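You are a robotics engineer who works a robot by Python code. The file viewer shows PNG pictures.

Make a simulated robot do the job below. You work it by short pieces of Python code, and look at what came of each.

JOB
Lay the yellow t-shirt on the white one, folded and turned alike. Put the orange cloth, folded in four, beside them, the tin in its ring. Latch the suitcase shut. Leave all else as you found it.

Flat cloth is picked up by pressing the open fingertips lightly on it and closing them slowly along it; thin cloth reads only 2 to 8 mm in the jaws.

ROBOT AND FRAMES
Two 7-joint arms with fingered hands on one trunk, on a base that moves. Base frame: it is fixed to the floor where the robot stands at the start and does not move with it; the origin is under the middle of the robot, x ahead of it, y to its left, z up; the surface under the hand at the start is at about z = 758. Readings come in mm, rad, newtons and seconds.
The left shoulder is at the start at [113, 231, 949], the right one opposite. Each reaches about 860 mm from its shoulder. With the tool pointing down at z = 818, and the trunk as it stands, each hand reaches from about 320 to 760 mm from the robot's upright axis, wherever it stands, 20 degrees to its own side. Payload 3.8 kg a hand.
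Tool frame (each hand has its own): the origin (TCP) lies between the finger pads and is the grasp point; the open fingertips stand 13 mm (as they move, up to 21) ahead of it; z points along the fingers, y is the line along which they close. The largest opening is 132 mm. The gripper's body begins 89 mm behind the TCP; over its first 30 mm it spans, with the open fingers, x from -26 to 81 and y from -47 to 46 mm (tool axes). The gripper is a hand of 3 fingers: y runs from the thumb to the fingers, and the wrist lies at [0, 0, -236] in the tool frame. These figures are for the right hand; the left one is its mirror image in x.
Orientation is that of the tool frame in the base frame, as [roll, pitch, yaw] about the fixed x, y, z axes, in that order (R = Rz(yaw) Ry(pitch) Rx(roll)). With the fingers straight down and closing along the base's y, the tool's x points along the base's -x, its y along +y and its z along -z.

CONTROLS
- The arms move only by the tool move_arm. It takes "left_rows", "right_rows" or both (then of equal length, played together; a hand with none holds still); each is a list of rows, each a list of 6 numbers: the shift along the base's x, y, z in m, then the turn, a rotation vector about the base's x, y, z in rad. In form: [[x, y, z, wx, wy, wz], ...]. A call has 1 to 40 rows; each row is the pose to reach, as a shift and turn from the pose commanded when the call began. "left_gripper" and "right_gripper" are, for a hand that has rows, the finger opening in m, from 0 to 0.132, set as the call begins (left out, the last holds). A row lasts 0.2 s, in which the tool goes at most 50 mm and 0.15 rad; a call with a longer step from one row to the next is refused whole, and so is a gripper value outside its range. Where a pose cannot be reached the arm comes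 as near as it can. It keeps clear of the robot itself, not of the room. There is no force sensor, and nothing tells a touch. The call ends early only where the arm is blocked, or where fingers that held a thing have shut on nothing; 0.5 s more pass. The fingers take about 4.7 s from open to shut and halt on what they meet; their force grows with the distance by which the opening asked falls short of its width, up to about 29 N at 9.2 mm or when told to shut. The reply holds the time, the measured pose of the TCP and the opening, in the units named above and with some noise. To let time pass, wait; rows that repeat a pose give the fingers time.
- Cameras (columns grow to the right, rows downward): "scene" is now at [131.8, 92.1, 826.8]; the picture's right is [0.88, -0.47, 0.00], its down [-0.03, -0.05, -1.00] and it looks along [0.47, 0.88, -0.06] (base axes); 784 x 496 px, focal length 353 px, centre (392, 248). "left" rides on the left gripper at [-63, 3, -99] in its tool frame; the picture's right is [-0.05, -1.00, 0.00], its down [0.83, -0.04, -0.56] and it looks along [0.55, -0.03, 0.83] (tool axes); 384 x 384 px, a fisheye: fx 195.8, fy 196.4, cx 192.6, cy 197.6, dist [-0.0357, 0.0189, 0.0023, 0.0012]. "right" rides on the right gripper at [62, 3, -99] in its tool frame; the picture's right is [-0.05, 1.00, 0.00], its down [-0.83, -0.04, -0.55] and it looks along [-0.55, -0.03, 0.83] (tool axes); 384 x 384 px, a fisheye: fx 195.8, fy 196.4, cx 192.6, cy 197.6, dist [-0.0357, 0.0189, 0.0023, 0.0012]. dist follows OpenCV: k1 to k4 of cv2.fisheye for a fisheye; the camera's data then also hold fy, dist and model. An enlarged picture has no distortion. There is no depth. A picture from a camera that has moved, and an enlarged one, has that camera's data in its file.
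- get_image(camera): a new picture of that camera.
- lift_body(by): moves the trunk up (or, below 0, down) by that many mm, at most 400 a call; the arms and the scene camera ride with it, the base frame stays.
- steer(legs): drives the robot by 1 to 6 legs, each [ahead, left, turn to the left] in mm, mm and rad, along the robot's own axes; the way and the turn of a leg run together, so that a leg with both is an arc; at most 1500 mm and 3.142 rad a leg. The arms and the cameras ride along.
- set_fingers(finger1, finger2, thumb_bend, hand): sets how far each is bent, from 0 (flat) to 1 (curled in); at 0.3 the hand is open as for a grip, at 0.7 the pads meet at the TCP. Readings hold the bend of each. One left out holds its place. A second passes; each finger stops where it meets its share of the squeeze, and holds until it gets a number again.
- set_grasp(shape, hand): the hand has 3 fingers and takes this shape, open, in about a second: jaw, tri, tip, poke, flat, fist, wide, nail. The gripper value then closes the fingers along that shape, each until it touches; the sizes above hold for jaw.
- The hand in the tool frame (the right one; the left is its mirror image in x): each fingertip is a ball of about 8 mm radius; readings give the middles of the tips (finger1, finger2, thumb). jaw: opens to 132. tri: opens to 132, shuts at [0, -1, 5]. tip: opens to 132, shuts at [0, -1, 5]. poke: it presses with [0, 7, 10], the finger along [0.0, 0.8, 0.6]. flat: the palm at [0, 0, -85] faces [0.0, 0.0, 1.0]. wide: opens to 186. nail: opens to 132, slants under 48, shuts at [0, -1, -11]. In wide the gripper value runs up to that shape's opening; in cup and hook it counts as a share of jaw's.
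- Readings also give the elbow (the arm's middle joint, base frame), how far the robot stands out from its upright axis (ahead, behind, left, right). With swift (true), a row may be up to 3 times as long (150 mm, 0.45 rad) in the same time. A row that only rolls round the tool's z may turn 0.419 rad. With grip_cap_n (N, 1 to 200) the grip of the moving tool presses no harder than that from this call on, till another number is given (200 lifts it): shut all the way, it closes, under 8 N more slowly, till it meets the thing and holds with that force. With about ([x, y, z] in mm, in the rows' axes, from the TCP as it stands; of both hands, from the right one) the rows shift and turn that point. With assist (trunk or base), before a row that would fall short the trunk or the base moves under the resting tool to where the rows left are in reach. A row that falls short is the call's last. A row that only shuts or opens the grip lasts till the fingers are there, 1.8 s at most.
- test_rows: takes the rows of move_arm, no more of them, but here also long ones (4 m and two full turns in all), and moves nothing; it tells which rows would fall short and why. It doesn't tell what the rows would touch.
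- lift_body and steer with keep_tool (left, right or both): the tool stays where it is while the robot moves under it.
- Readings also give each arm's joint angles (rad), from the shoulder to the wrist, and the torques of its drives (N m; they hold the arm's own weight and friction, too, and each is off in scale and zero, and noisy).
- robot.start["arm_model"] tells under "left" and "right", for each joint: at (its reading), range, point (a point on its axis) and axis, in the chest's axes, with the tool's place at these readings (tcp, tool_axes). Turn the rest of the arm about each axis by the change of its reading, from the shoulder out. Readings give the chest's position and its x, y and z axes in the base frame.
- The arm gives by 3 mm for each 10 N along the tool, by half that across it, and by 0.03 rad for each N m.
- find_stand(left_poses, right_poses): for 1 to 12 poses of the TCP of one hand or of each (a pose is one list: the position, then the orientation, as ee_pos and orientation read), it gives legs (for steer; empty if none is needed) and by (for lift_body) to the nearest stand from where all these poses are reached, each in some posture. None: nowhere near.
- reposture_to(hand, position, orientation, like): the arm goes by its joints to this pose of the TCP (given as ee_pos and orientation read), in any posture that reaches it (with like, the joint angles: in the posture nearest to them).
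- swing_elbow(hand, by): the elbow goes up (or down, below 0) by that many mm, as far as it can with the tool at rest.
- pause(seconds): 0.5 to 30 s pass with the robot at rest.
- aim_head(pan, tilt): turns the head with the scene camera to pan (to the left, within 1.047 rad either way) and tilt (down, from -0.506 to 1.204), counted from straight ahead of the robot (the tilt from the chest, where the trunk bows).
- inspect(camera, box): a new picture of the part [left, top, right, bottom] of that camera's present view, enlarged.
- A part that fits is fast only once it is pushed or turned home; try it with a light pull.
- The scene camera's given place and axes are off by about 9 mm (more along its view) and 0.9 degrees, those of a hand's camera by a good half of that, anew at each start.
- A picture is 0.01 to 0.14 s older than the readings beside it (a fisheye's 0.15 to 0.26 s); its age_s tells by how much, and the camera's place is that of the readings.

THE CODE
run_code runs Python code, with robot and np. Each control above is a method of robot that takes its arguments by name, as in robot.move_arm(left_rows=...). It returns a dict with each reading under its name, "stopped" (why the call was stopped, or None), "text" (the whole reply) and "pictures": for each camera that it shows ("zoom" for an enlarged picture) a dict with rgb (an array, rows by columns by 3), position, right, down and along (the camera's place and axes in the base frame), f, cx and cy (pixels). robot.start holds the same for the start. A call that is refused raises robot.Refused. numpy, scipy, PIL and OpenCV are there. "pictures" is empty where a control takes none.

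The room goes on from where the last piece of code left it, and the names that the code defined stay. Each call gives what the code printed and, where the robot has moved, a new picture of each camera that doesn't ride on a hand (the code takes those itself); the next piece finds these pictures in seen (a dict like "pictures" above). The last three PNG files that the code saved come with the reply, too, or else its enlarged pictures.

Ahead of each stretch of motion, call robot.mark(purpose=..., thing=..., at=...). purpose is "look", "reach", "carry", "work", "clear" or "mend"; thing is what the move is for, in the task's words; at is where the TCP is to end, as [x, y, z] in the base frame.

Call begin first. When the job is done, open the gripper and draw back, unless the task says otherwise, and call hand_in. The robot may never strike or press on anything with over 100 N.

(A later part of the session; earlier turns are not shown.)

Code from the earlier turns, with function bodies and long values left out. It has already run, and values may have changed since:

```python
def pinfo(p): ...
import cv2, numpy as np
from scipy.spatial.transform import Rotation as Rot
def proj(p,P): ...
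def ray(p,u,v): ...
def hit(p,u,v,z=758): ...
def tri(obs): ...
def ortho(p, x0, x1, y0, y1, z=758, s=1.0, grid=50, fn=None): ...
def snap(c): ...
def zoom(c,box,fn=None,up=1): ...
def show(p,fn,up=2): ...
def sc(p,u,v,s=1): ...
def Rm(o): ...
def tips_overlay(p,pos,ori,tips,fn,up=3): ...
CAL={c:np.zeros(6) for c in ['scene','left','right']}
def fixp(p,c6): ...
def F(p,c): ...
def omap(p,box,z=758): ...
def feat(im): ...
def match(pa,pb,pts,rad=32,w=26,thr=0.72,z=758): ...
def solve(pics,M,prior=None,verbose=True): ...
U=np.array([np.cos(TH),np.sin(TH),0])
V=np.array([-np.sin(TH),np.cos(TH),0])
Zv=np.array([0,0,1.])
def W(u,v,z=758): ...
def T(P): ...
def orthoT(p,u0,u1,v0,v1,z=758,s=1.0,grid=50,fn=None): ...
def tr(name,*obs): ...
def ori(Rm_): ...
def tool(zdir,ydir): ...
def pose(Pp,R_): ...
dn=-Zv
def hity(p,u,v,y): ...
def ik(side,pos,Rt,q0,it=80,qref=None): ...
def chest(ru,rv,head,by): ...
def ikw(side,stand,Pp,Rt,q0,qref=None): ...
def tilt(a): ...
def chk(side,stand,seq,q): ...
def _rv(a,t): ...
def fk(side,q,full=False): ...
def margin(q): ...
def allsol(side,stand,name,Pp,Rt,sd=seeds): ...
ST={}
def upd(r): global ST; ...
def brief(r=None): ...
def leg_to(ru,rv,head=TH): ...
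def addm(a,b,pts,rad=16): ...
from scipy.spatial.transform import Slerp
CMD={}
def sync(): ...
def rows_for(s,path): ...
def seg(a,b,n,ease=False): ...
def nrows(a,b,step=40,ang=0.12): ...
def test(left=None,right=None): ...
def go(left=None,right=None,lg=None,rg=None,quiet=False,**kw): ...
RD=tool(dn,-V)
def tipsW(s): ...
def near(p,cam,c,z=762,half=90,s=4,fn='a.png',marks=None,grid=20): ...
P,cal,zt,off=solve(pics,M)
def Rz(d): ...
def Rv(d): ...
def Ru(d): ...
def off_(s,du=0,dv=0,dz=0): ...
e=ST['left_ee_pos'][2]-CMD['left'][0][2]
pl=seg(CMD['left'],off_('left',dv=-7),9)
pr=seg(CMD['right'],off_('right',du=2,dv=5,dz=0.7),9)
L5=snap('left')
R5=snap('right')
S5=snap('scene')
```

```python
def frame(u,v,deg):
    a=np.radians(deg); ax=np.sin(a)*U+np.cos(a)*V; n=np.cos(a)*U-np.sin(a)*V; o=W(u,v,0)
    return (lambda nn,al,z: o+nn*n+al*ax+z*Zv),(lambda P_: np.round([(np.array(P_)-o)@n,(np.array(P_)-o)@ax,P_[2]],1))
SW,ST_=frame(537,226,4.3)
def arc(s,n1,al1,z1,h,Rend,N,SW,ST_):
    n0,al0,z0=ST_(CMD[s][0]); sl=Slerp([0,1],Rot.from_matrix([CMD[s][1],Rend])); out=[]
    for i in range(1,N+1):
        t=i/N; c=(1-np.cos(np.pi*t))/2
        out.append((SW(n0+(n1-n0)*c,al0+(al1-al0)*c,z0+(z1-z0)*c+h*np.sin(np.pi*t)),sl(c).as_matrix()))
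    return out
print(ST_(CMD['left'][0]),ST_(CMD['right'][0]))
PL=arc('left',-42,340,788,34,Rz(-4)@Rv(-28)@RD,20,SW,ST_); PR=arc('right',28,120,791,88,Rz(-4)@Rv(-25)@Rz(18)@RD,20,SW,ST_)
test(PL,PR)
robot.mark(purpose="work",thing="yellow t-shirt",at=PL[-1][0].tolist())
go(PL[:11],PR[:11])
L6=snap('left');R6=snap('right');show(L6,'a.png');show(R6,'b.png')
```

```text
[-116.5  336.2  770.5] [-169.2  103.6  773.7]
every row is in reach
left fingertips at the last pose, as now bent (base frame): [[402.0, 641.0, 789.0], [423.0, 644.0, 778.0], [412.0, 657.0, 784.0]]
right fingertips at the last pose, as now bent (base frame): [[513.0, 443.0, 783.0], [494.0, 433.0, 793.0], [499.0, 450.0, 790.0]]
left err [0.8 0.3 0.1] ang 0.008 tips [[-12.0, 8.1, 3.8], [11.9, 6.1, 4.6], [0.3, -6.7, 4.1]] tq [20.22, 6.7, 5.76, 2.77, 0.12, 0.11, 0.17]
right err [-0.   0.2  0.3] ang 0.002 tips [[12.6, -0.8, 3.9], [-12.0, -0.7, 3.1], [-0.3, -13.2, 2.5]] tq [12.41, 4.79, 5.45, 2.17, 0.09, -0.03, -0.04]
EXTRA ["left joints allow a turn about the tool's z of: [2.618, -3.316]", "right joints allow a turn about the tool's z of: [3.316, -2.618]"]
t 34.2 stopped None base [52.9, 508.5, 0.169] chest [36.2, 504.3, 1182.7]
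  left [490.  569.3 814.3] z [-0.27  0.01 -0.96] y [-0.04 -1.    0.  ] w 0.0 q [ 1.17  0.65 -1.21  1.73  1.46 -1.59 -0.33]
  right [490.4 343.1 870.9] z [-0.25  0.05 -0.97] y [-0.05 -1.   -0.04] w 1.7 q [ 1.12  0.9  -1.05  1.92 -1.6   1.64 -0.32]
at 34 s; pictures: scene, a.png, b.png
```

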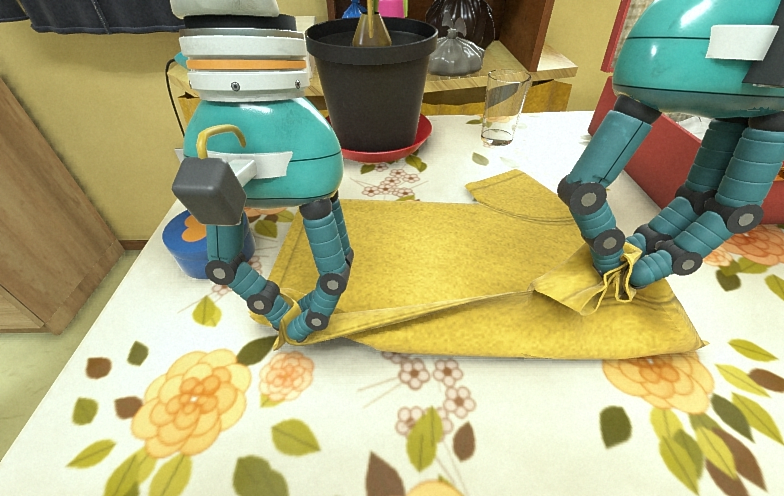

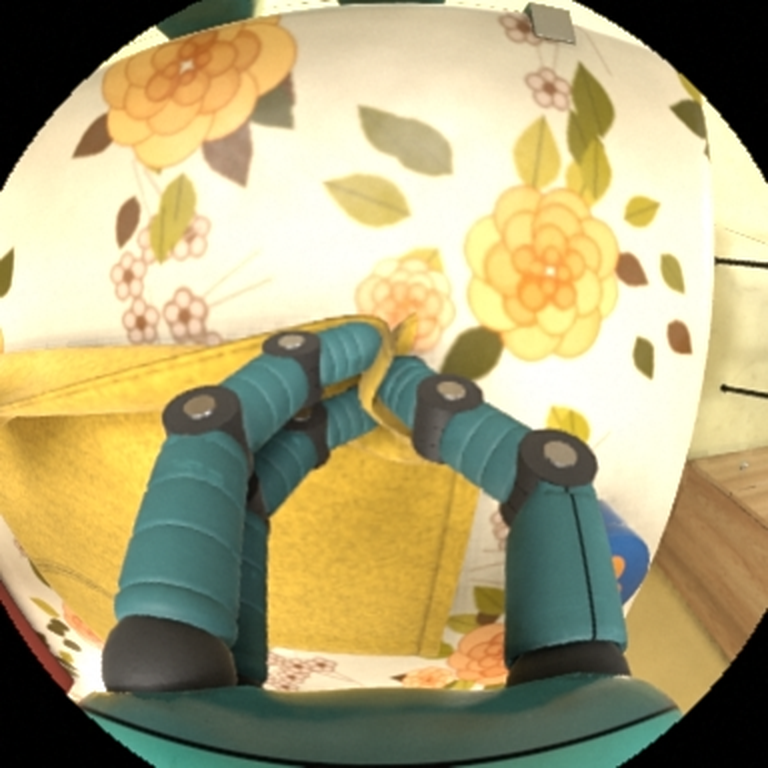

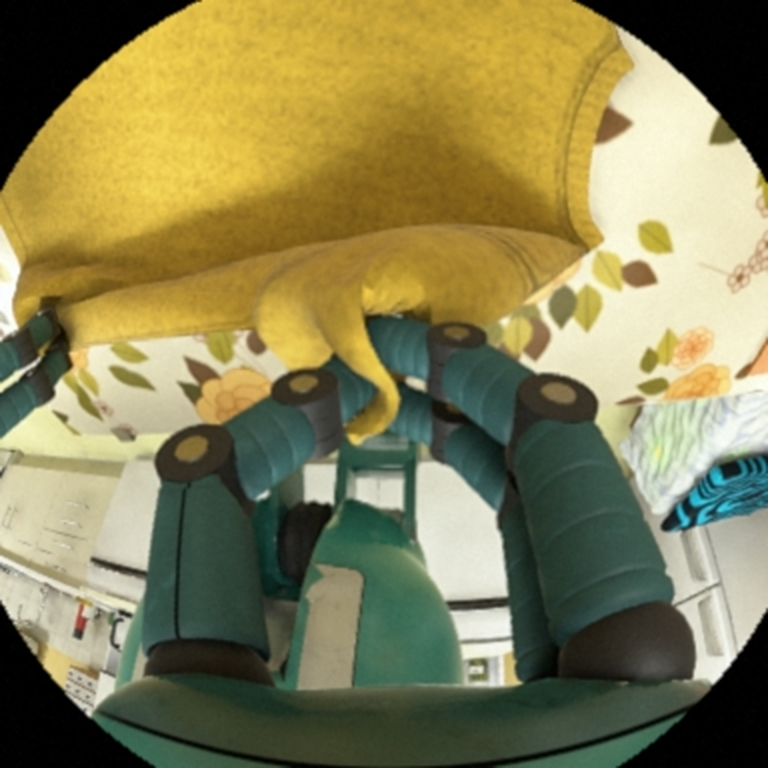

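```python
S6=snap('scene')
orthoT(F(S6,'scene'),380,850,150,700,z=762,s=1.8,fn='a.png')
Zs=zoom('scene',[230,250,440,380],'b.png');Zs=zoom('scene',[510,225,730,370],'c.png')
```

```text
at 34 s; pictures: a.png, b.png, c.png
```

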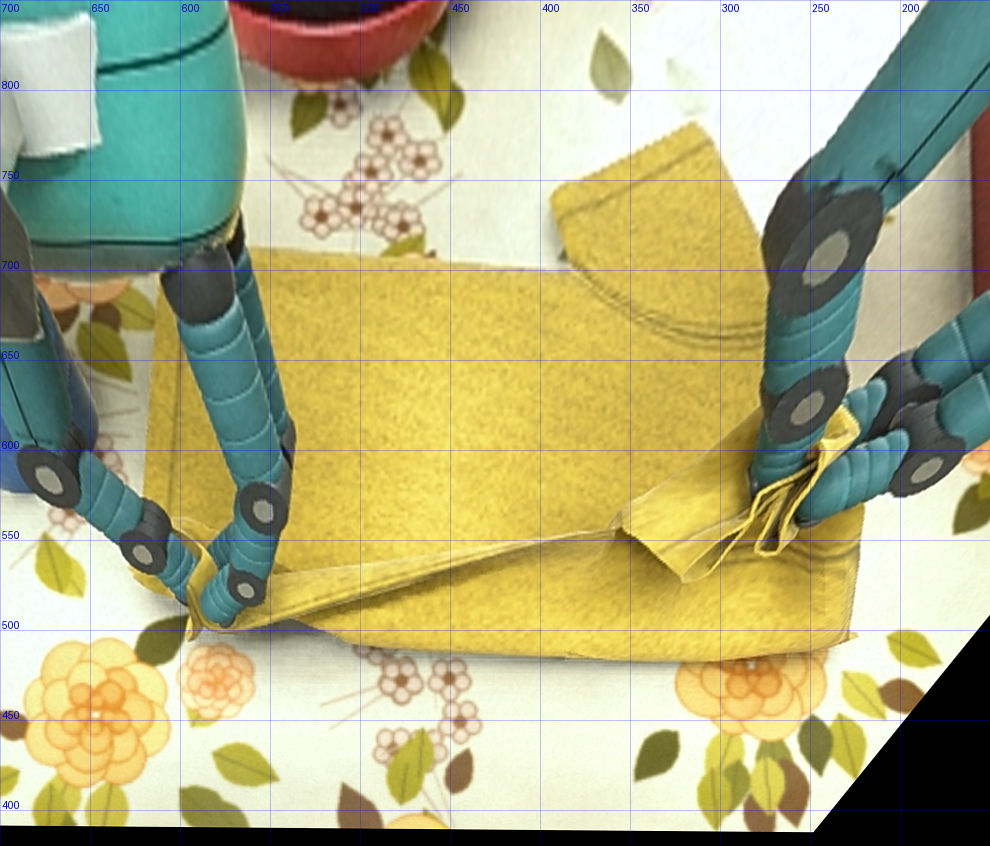

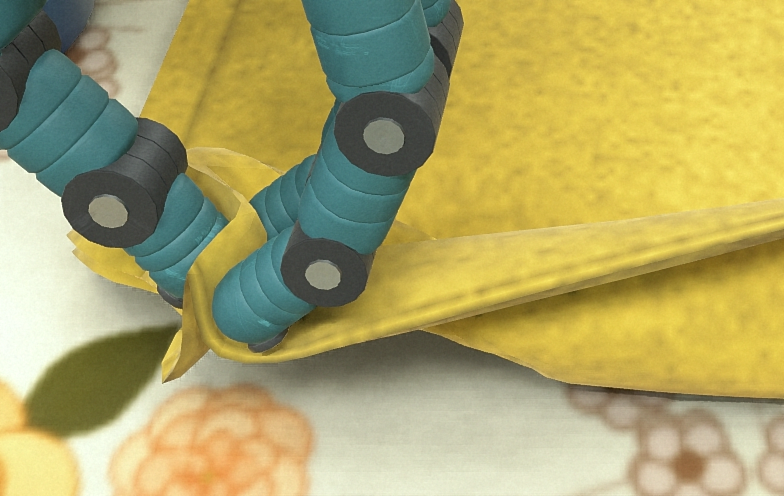

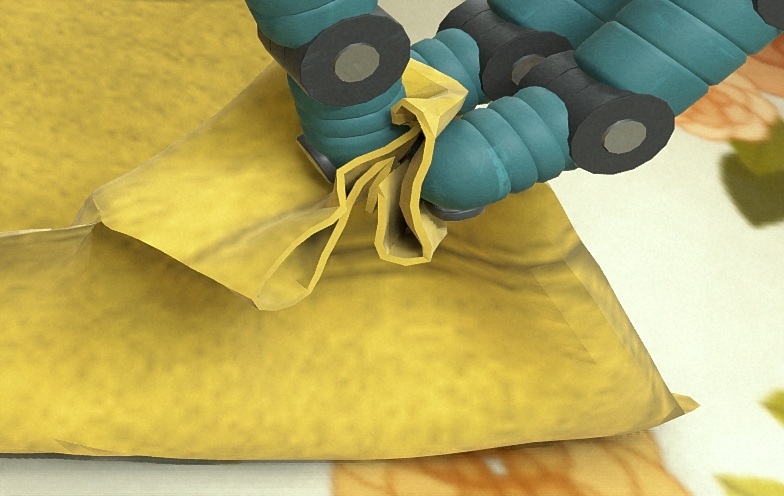

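```python
def curve(s,mid,end,N):
    p0,R0_=CMD[s]; sl=Slerp([0,1],Rot.from_matrix([R0_,end[1]])); out=[]
    for i in range(1,N+1):
        t=i/N; out.append(((1-t)**2*p0+2*t*(1-t)*mid+t*t*end[0],sl(t).as_matrix()))
    return out
print(ST_(CMD['left'][0]),ST_(CMD['right'][0]))
PL=curve('left',SW(-62,340,812),(SW(-58,342,790),Rz(-4)@Rv(-45)@RD),10)
PR=curve('right',SW(-8,118,860),(SW(2,120,797),Rz(-4)@Rv(-38)@Rz(15)@RD),10)
test(PL,PR)
```

```text
[-73.4 338.4 814.2] [-55.2 113.1 870.6]
every row is in reach
left fingertips at the last pose, as now bent (base frame): [[387.0, 641.0, 795.0], [404.0, 645.0, 778.0], [395.0, 657.0, 787.0]]
right fingertips at the last pose, as now bent (base frame): [[486.0, 440.0, 787.0], [469.0, 431.0, 802.0], [474.0, 447.0, 797.0]]
at 34 s; pictures: scene
```

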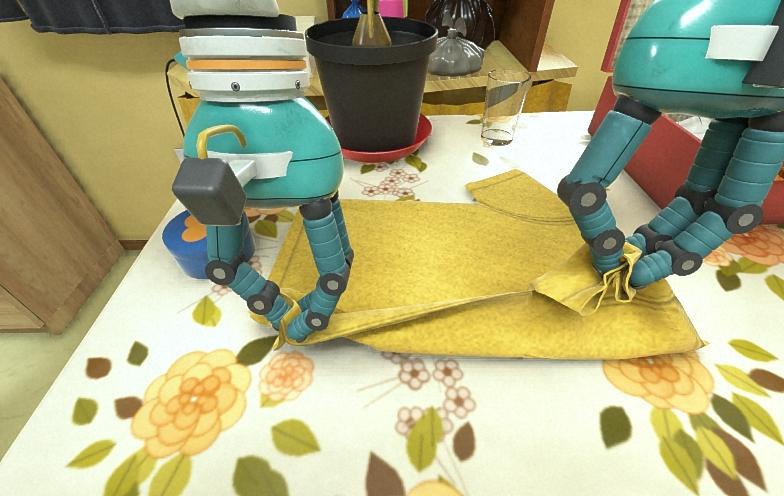

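```python
go(PL,PR)
S7=snap('scene')
orthoT(F(S7,'scene'),380,850,150,700,z=768,s=1.8,fn='a.png')
Zs=zoom('scene',[230,250,440,400],'b.png');Zs=zoom('scene',[490,235,740,410],'c.png')
```

```text
left err [0.1 0.3 0. ] ang 0.004 tips [[-12.0, 8.1, 3.8], [11.9, 6.1, 4.6], [0.3, -6.7, 4.1]] tq [23.05, 6.13, 4.08, 1.93, 0.24, -0.18, 0.09]
right err [ 0.2 -0.2  0.7] ang 0.002 tips [[12.6, -0.8, 3.9], [-12.0, -0.7, 3.1], [-0.3, -13.2, 2.5]] tq [15.04, 4.79, 3.73, 1.98, 0.23, 0.33, -0.04]
EXTRA ["left joints allow a turn about the tool's z of: [2.094, -3.84]", "right joints allow a turn about the tool's z of: [4.014, -1.92]"]
t 36.8 stopped None base [53.0, 508.5, 0.169] chest [36.2, 504.4, 1182.7]
  left [504.9 571.7 790. ] z [-0.71  0.05 -0.71] y [-0.07 -1.    0.  ] w 0.0 q [ 1.21  0.34 -1.23  0.91  1.73 -1.88 -0.83]
  right [548.2 345.4 797.7] z [-0.61  0.04 -0.79] y [ 0.14 -0.98 -0.16] w 1.7 q [ 1.2   0.51 -1.16  0.97 -1.46  1.83 -1.09]
at 37 s; pictures: scene, a.png, b.png, c.png
```

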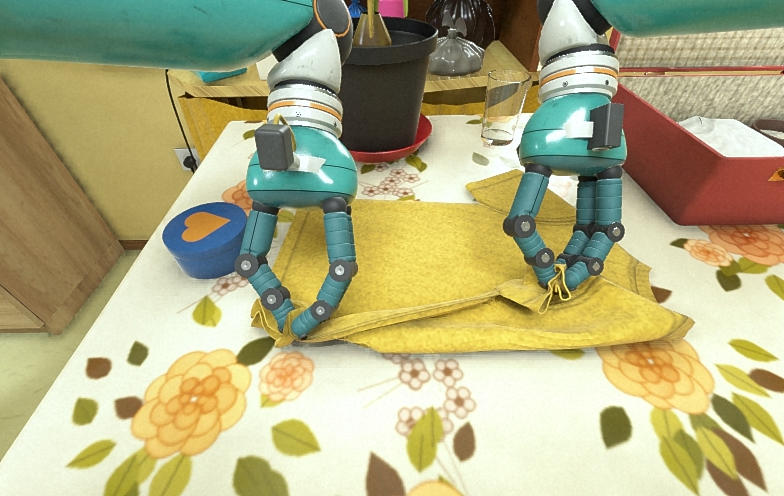

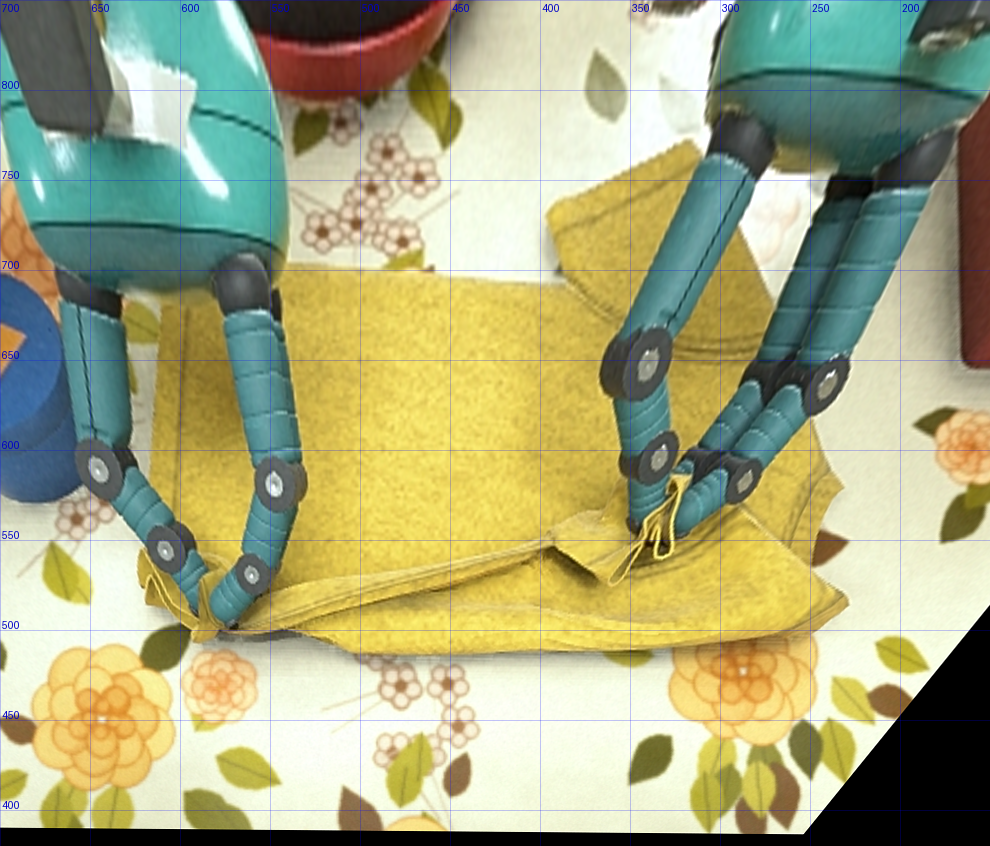

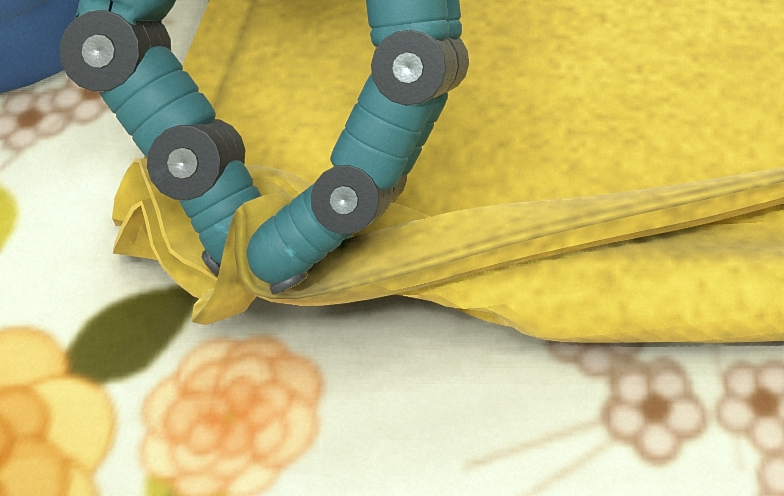

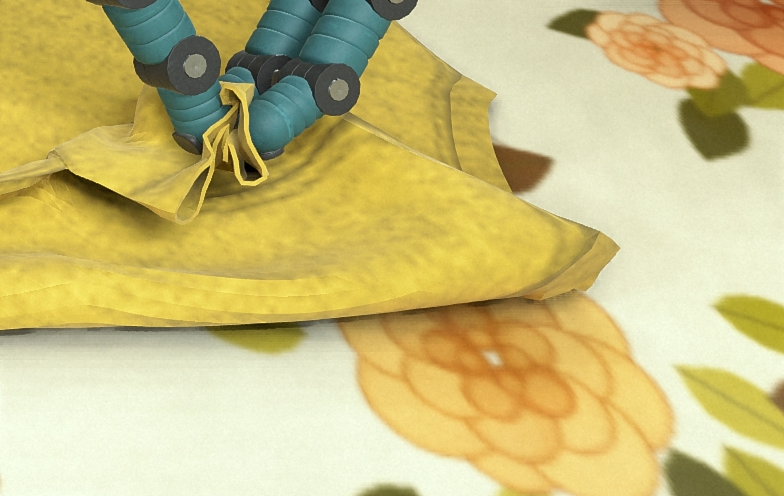

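```python
L7=snap('left');R7=snap('right');show(L7,'a.png');show(R7,'b.png')
orthoT(F(R7,'right'),420,720,180,520,z=768,s=2.5,fn='c.png')
```

```text
at 37 s; pictures: a.png, b.png, c.png
```

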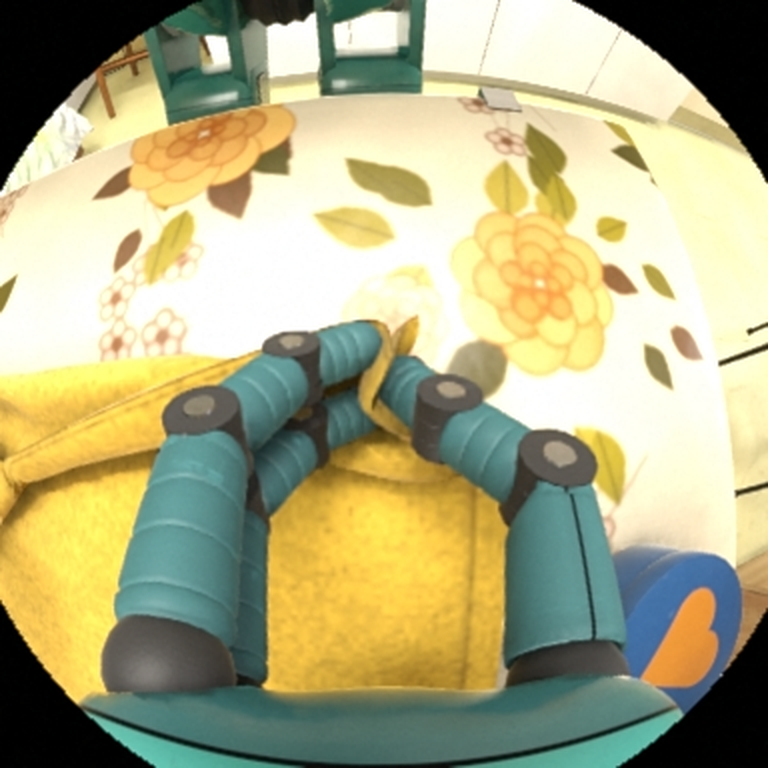

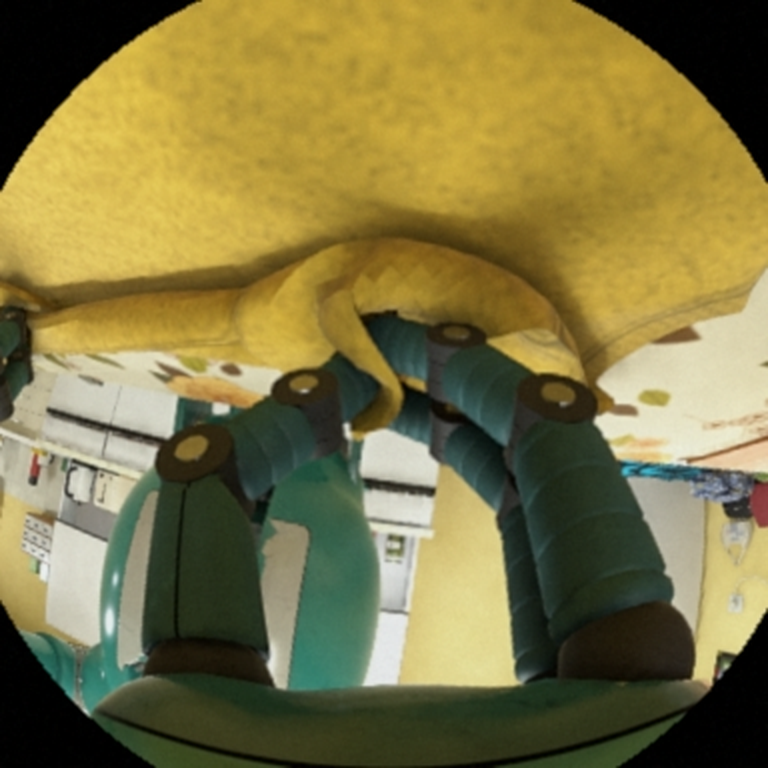

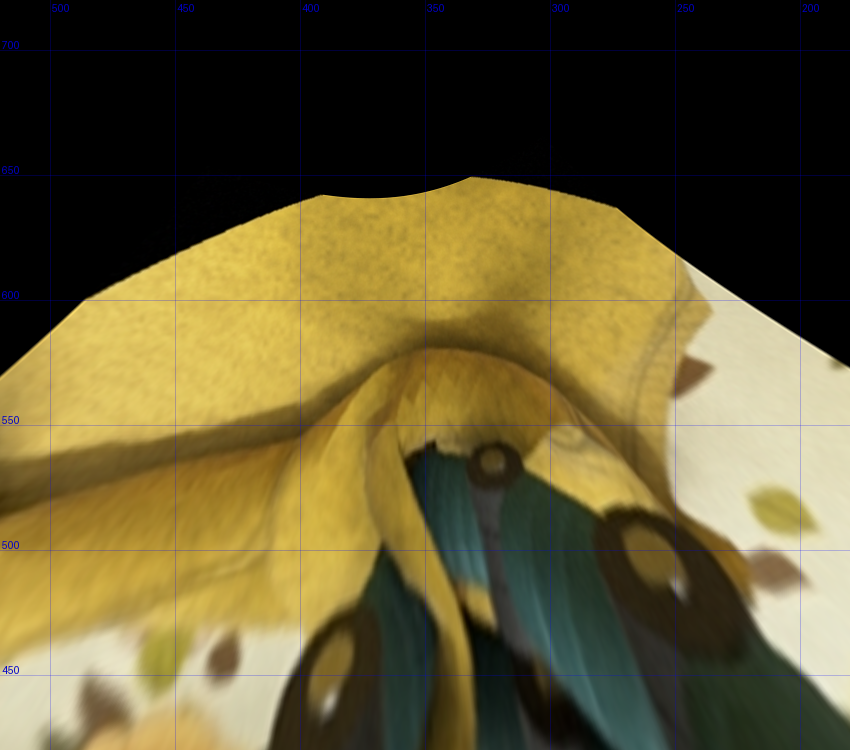

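```python
robot.mark(purpose="clear",thing="yellow t-shirt",at=SW(20,345,850).tolist())
c=CMD['left']
a=(c[0]+W(4,0,2),c[1]); b=(SW(-20,342,802),Rz(-4)@Rv(-35)@RD); d=(SW(30,345,850),Rz(-4)@Rv(-10)@RD)
PL=seg(c,a,5)+seg(a,b,4)+seg(b,d,5)
go(PL,None,44)
S8=snap('scene')
orthoT(F(S8,'scene'),380,850,150,700,z=768,s=1.8,fn='a.png')
Zs=zoom('scene',[230,250,520,420],'b.png')
```

```text
left err [0.6 0.2 0.3] ang 0.007 tips [[-11.5, 30.7, 4.8], [11.9, 29.7, 5.5], [0.3, -32.2, 4.8]] tq [22.58, 7.62, 6.47, 1.75, 0.15, 0.15, 0.16]
EXTRA ["left joints allow a turn about the tool's z of: [2.443, -3.665]"]
t 40.7 stopped None base [52.9, 508.5, 0.169] chest [36.2, 504.3, 1182.8]
  left [593.3 568.  850.3] z [-0.17  0.01 -0.99] y [-0.07 -1.    0.01] w 44.8 q [ 1.33  0.6  -1.2   1.43  1.48 -1.59 -0.57]
  right [547.9 345.3 797. ] z [-0.61  0.04 -0.79] y [ 0.13 -0.98 -0.16] w 1.7 q [ 1.2   0.51 -1.16  0.98 -1.46  1.83 -1.08]
at 41 s; pictures: scene, a.png, b.png
```

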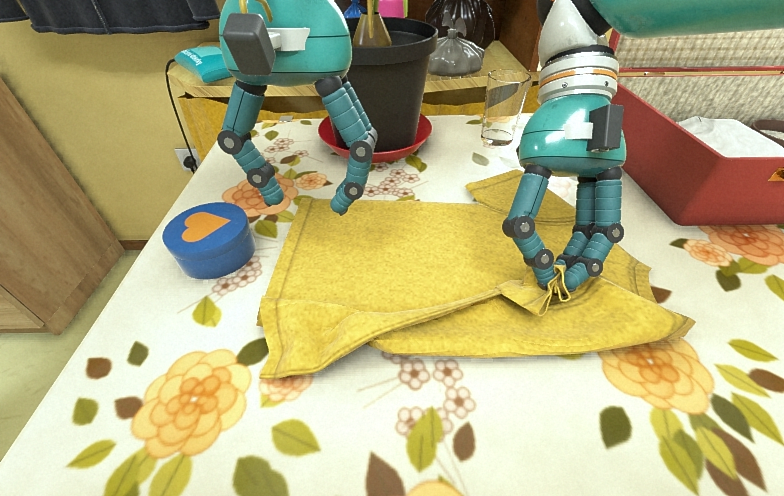

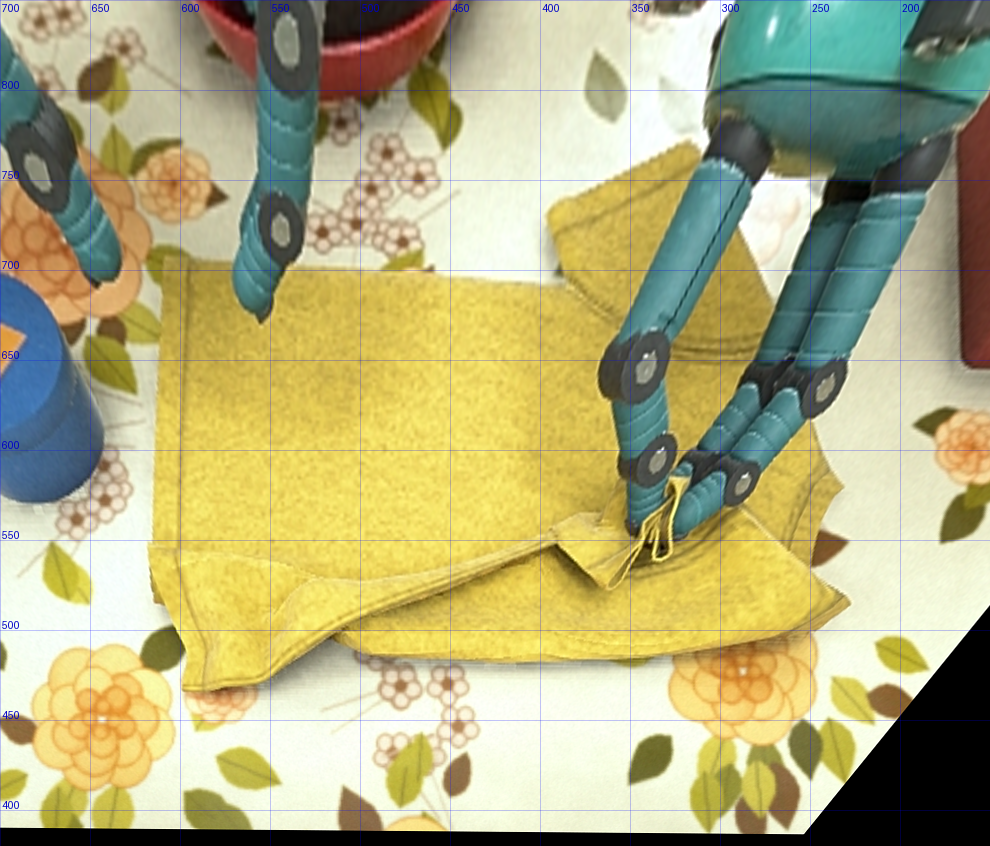

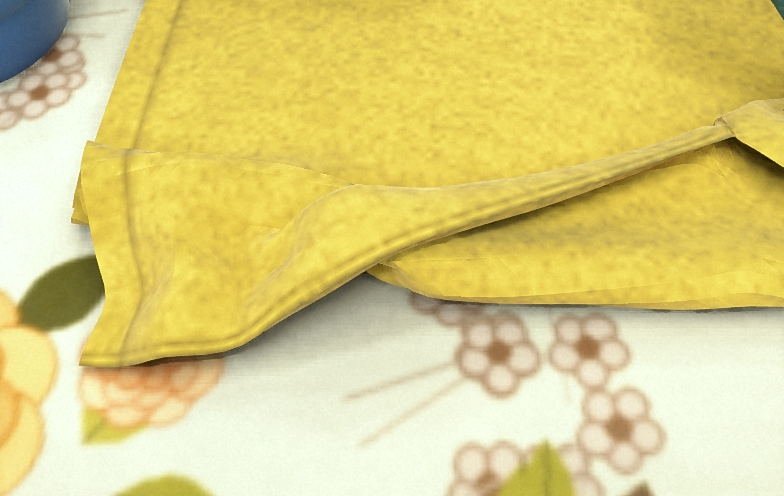

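```python
robot.mark(purpose="mend",thing="yellow t-shirt",at=W(374,340,782).tolist())
RB=tool(dn,-U)
PR=arc('right',-172,104,783,72,Rz(-25)@RD,18,SW,ST_)
PL=seg(CMD['left'],(W(485,590,850),Rz(-4)@RB),18,True)
test(PL,PR)
go(PL,PR,30,None)
S9=snap('scene')
orthoT(F(S9,'scene'),380,850,150,700,z=762,s=1.8,fn='a.png')
L9=snap('left');R9=snap('right');show(L9,'b.png');show(R9,'c.png')
```

```text
every row is in reach
left fingertips at the last pose, as now bent (base frame): [[344.0, 674.0, 845.0], [347.0, 650.0, 845.0], [407.0, 669.0, 846.0]]
right fingertips at the last pose, as now bent (base frame): [[320.0, 400.0, 779.0], [296.0, 405.0, 780.0], [311.0, 415.0, 780.0]]
left err [0.7 0.7 0.2] ang 0.005 tips [[-12.2, 24.6, 6.7], [12.2, 23.7, 6.4], [-0.3, -24.2, 4.1]] tq [18.87, 6.4, 5.58, 2.07, 0.03, 0.14, 0.22]
right err [-0.6  0.3 -0.2] ang 0.002 tips [[12.1, -1.8, 4.3], [-12.0, -0.7, 3.1], [-0.3, -13.2, 2.5]] tq [8.75, 4.47, 3.67, 3.45, -0.09, -0.06, -0.09]
EXTRA ["left joints allow a turn about the tool's z of: [1.396, -4.887]", "right joints allow a turn about the tool's z of: [2.967, -4.538]"]
t 44.7 stopped None base [52.9, 508.5, 0.169] chest [36.1, 504.3, 1182.9]
  left [485.7 590.7 850.2] z [-0.  0. -1.] y [-1.    0.07  0.  ] w 28.8 q [ 1.29  0.84 -1.33  2.08  1.3  -1.46 -1.7 ]
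  right [372.7 342.9 782.8] z [-0. -0. -1.] y [-0.42 -0.91  0.  ] w 1.7 q [ 0.91  0.91 -1.33  2.38 -2.21  1.54  0.5 ]
at 45 s; pictures: scene, a.png, b.png, c.png
```

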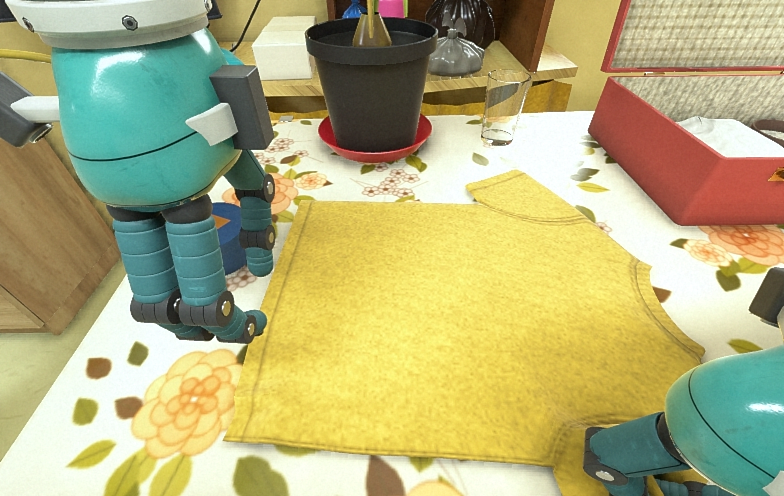

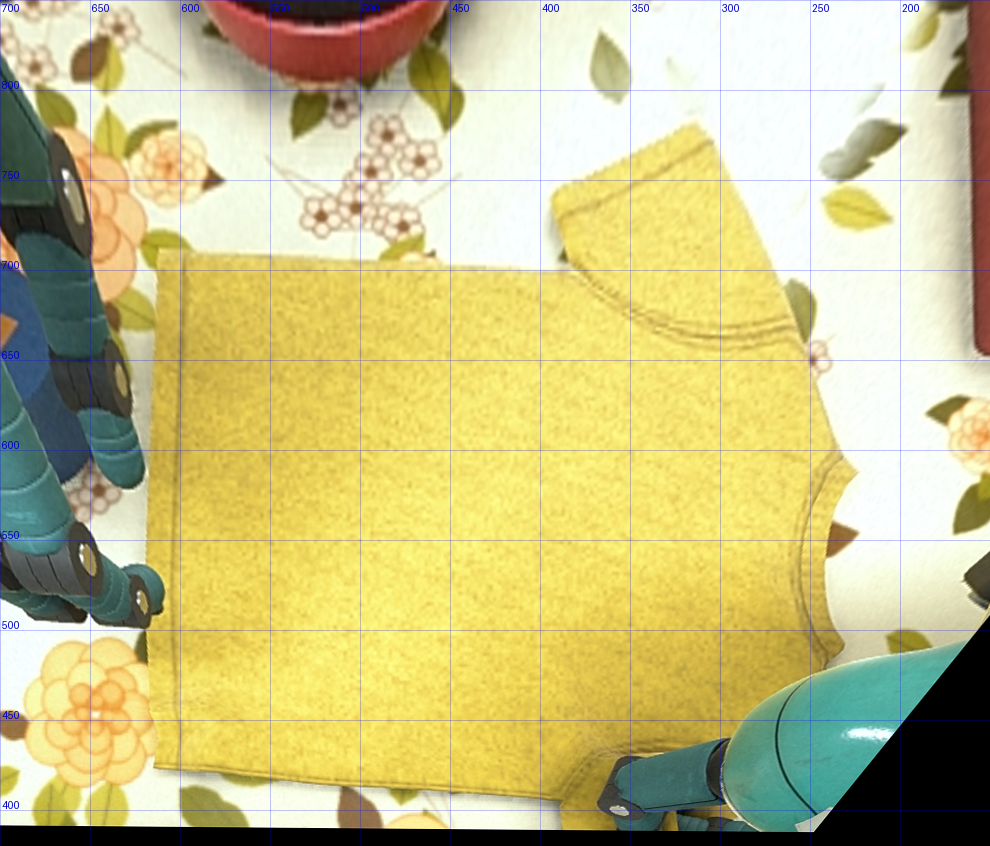

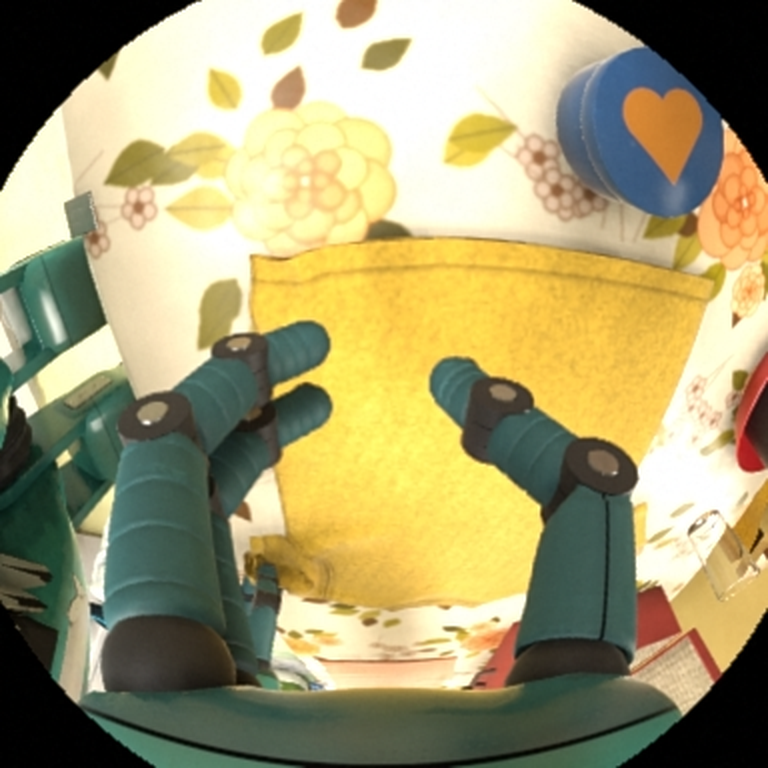

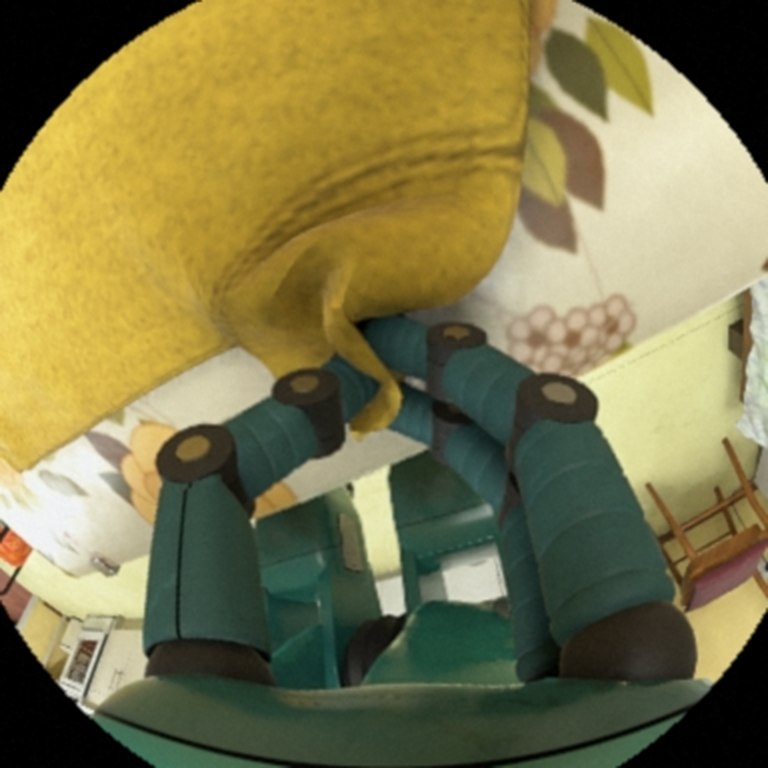

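```python
c=CMD['right']; a=(W(373,339,777.5),c[1])
go(None,seg(c,a,2)+seg(a,a,6),None,46,quiet=True)
b=(W(378,338,800),c[1]); d=(W(385,340,815),Rz(-110)@RD)
PR=seg(a,b,2)+seg(b,d,11)
PL=seg(CMD['left'],(W(447,594,800),Rz(-4)@RB),13,True)
test(PL,PR)
go(PL,PR,30,30)
L10=snap('left');R10=snap('right');CAL.update(cal)
near(L10,'left',(447,594),fn='a.png',marks=tipsW('left'));near(R10,'right',(385,340),fn='b.png',marks=tipsW('right'));show(R10,'c.png')
```

```text
EXTRA ["right joints allow a turn about the tool's z of: [2.967, -4.538]"]
every row is in reach
left fingertips at the last pose, as now bent (base frame): [[312.0, 672.0, 794.0], [315.0, 648.0, 794.0], [361.0, 665.0, 796.0]]
right fingertips at the last pose, as now bent (base frame): [[287.0, 395.0, 810.0], [291.0, 419.0, 810.0], [351.0, 396.0, 811.0]]
left err [-0.   0.1 -0.9] ang 0.004 tips [[-12.2, 24.6, 6.7], [12.2, 23.7, 6.4], [-0.3, -24.2, 4.1]] tq [18.11, 6.57, 5.35, 2.39, 0.08, 0.13, 0.22]
right err [-0.5  0.6  0.2] ang 0.003 tips [[11.6, 23.1, 4.3], [-12.0, 22.9, 5.0], [-0.4, -24.2, 4.0]] tq [8.34, 4.15, 3.8, 3.91, -0.11, 0.08, -0.01]
EXTRA ["left joints allow a turn about the tool's z of: [1.571, -4.887]", "right joints allow a turn about the tool's z of: [1.222, -5.934]"]
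t 49.5 stopped None base [53.0, 508.5, 0.169] chest [35.7, 504.2, 1183.2]
  left [447.  594.1 799.1] z [-0.  0. -1.] y [-1.    0.07  0.  ] w 28.8 q [ 1.18  0.81 -1.42  2.14  1.14 -1.42 -1.61]
  right [384.5 340.6 815.2] z [-0. -0. -1.] y [-0.94  0.34 -0.  ] w 29.4 q [ 0.72  0.84 -1.    2.4  -2.18  1.79  1.84]
at 49 s; pictures: scene, a.png, b.png, c.png
```

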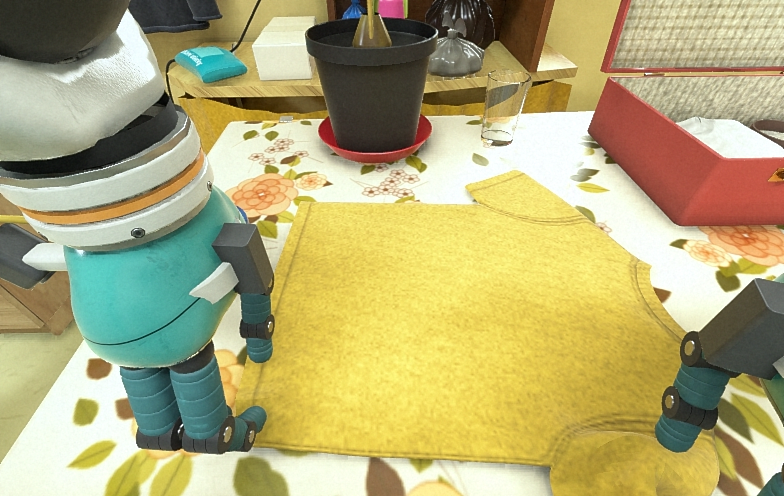

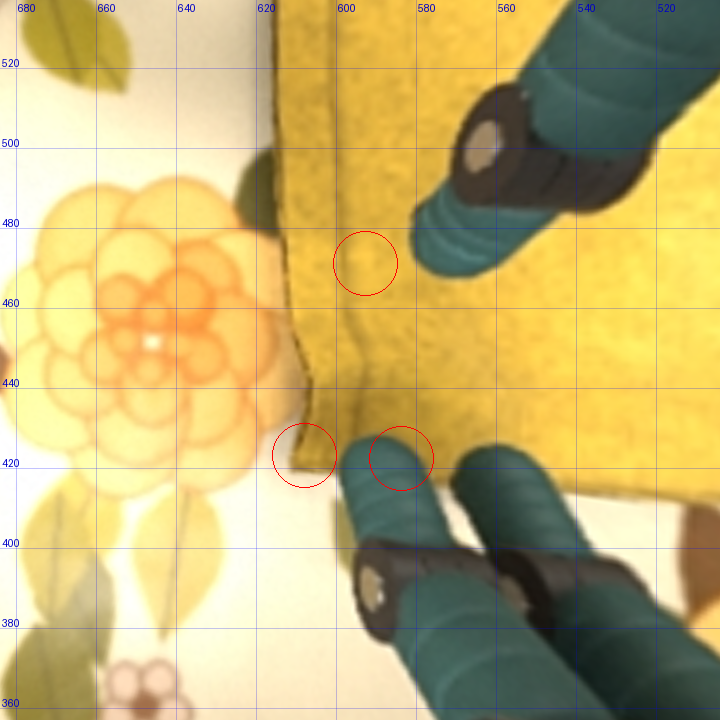

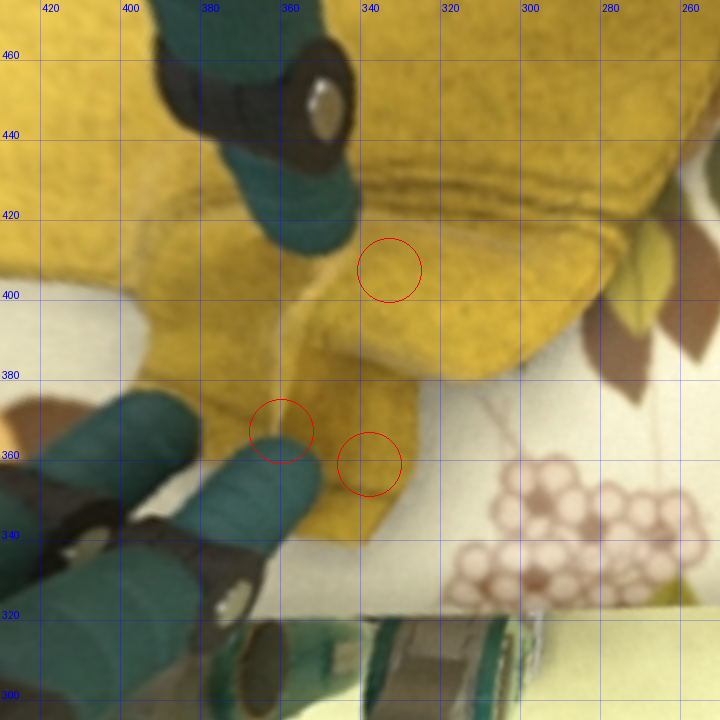

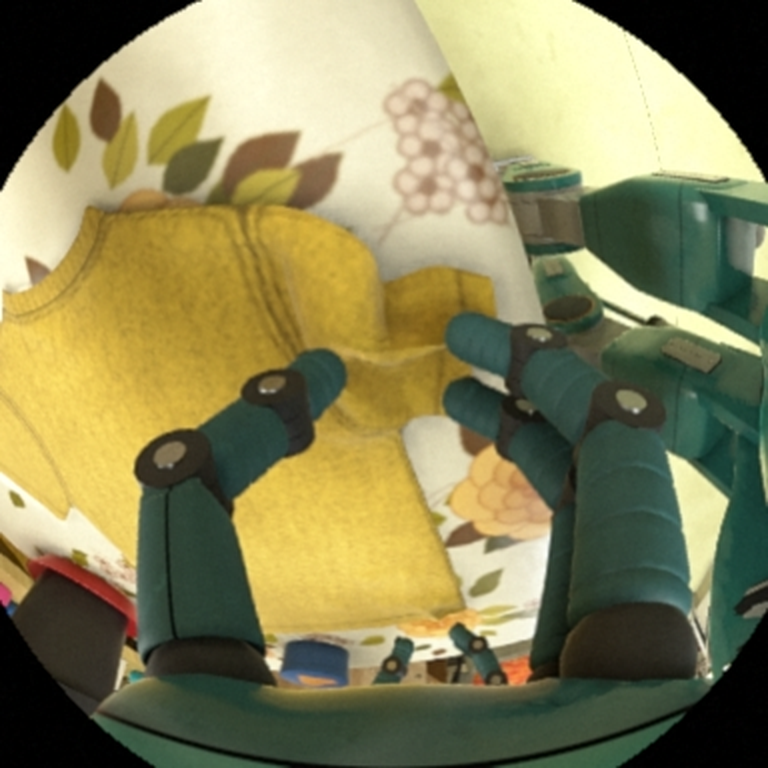

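```python
robot.mark(purpose="reach",thing="yellow t-shirt",at=W(445,589,771).tolist())
a=(W(445,589,783),Rz(-4)@RB); b=(W(364,357,789),Rz(-108)@RD)
pl=seg(CMD['left'],a,3)+seg(a,(W(445,589,770.5),a[1]),3); pr=seg(CMD['right'],b,3)+seg(b,(W(364,357,773.5),b[1]),3)
go(pl,pr)
L11=snap('left');R11=snap('right');show(L11,'a.png');show(R11,'b.png')
```

```text
left err [-0.5  0.2  2.6] ang 0.004 tips [[-11.3, 23.1, 5.1], [11.5, 23.0, 4.8], [-0.3, -24.2, 4.1]] tq [14.75, 5.14, 4.11, 1.96, -0.11, 0.32, 0.08]
right err [-0.6  0.9  3.6] ang 0.004 tips [[12.0, 21.0, 4.1], [-12.0, 22.9, 5.0], [-0.4, -24.2, 4.0]] tq [6.8, 3.26, 2.04, 1.96, -0.15, -0.14, -0.1]
EXTRA ["left joints allow a turn about the tool's z of: [2.094, -5.061]", "right joints allow a turn about the tool's z of: [1.396, -6.109]"]
t 50.9 stopped None base [52.9, 508.5, 0.169] chest [34.2, 504.1, 1183.6]
  left [444.5 589.2 773.1] z [-0.  0. -1.] y [-1.    0.07  0.  ] w 29.1 q [ 1.14  0.77 -1.45  2.09  1.08 -1.39 -1.62]
  right [363.4 357.9 777.1] z [-0.  0. -1.] y [-0.95  0.31  0.  ] w 30.2 q [ 0.67  0.77 -1.11  2.36 -2.32  1.75  1.82]
at 51 s; pictures: scene, a.png, b.png
```

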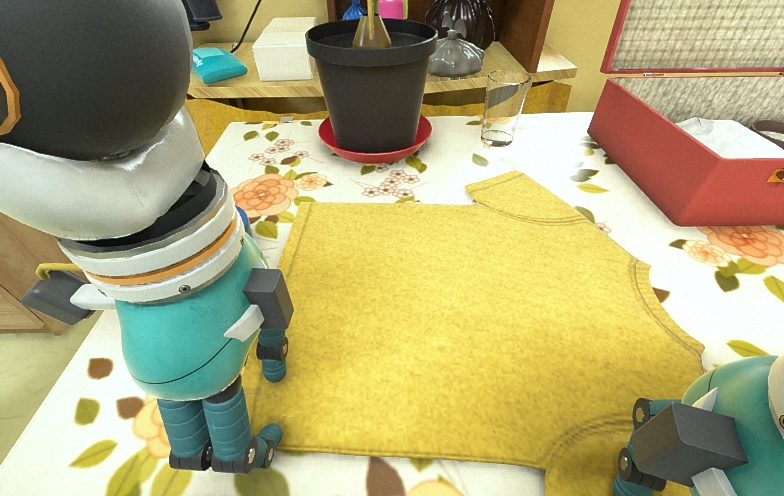

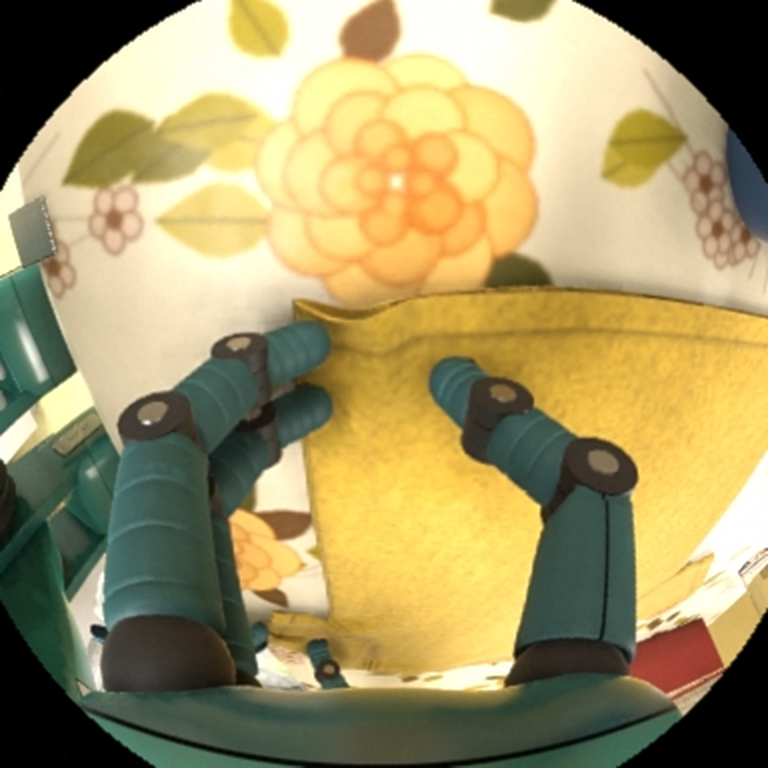

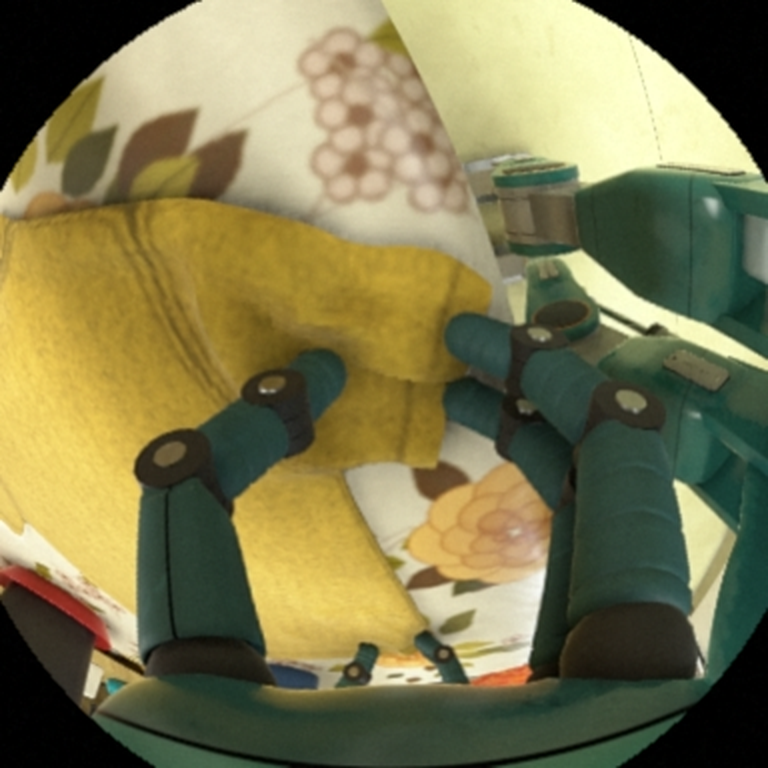

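```python
def toward_thumb(s,d,dz=0): return (CMD[s][0]-d*CMD[s][1][:,1]+dz*Zv,CMD[s][1])
pl=seg(CMD['left'],toward_thumb('left',13,0.3),6); pr=seg(CMD['right'],toward_thumb('right',13,0.7),6)
go(pl,pr,0,0)
L12=snap('left');R12=snap('right');show(L12,'a.png');show(R12,'b.png')
S12=snap('scene');orthoT(F(S12,'scene'),380,850,150,700,z=762,s=1.8,fn='c.png')
```

```text
left err [-0.4 -0.7  2.9] ang 0.0 tips [[-12.4, 8.4, 6.3], [11.5, 7.9, 6.7], [-0.5, -7.4, 5.2]] tq [15.0, 7.02, 3.89, 1.49, -0.12, 0.2, 0.11]
right err [-1.5  0.9  3.9] ang 0.004 tips [[12.6, 9.1, 5.7], [-12.1, 8.0, 7.0], [-0.6, -8.1, 5.0]] tq [6.52, 4.91, 1.94, 1.33, -0.55, -0.03, -0.05]
EXTRA ["left joints allow a turn about the tool's z of: [1.571, -5.061]", "right joints allow a turn about the tool's z of: [1.571, -6.109]"]
t 52.6 stopped None base [52.9, 508.5, 0.169] chest [34.2, 504.1, 1183.4]
  left [457.5 587.4 773.7] z [-0.  0. -1.] y [-1.    0.07  0.  ] w 0.0 q [ 1.16  0.77 -1.44  2.05  1.1  -1.38 -1.65]
  right [374.8 353.9 778.1] z [-0. -0. -1.] y [-0.95  0.31  0.  ] w 0.0 q [ 0.68  0.79 -1.09  2.34 -2.29  1.73  1.79]
at 53 s; pictures: scene, a.png, b.png, c.png
```

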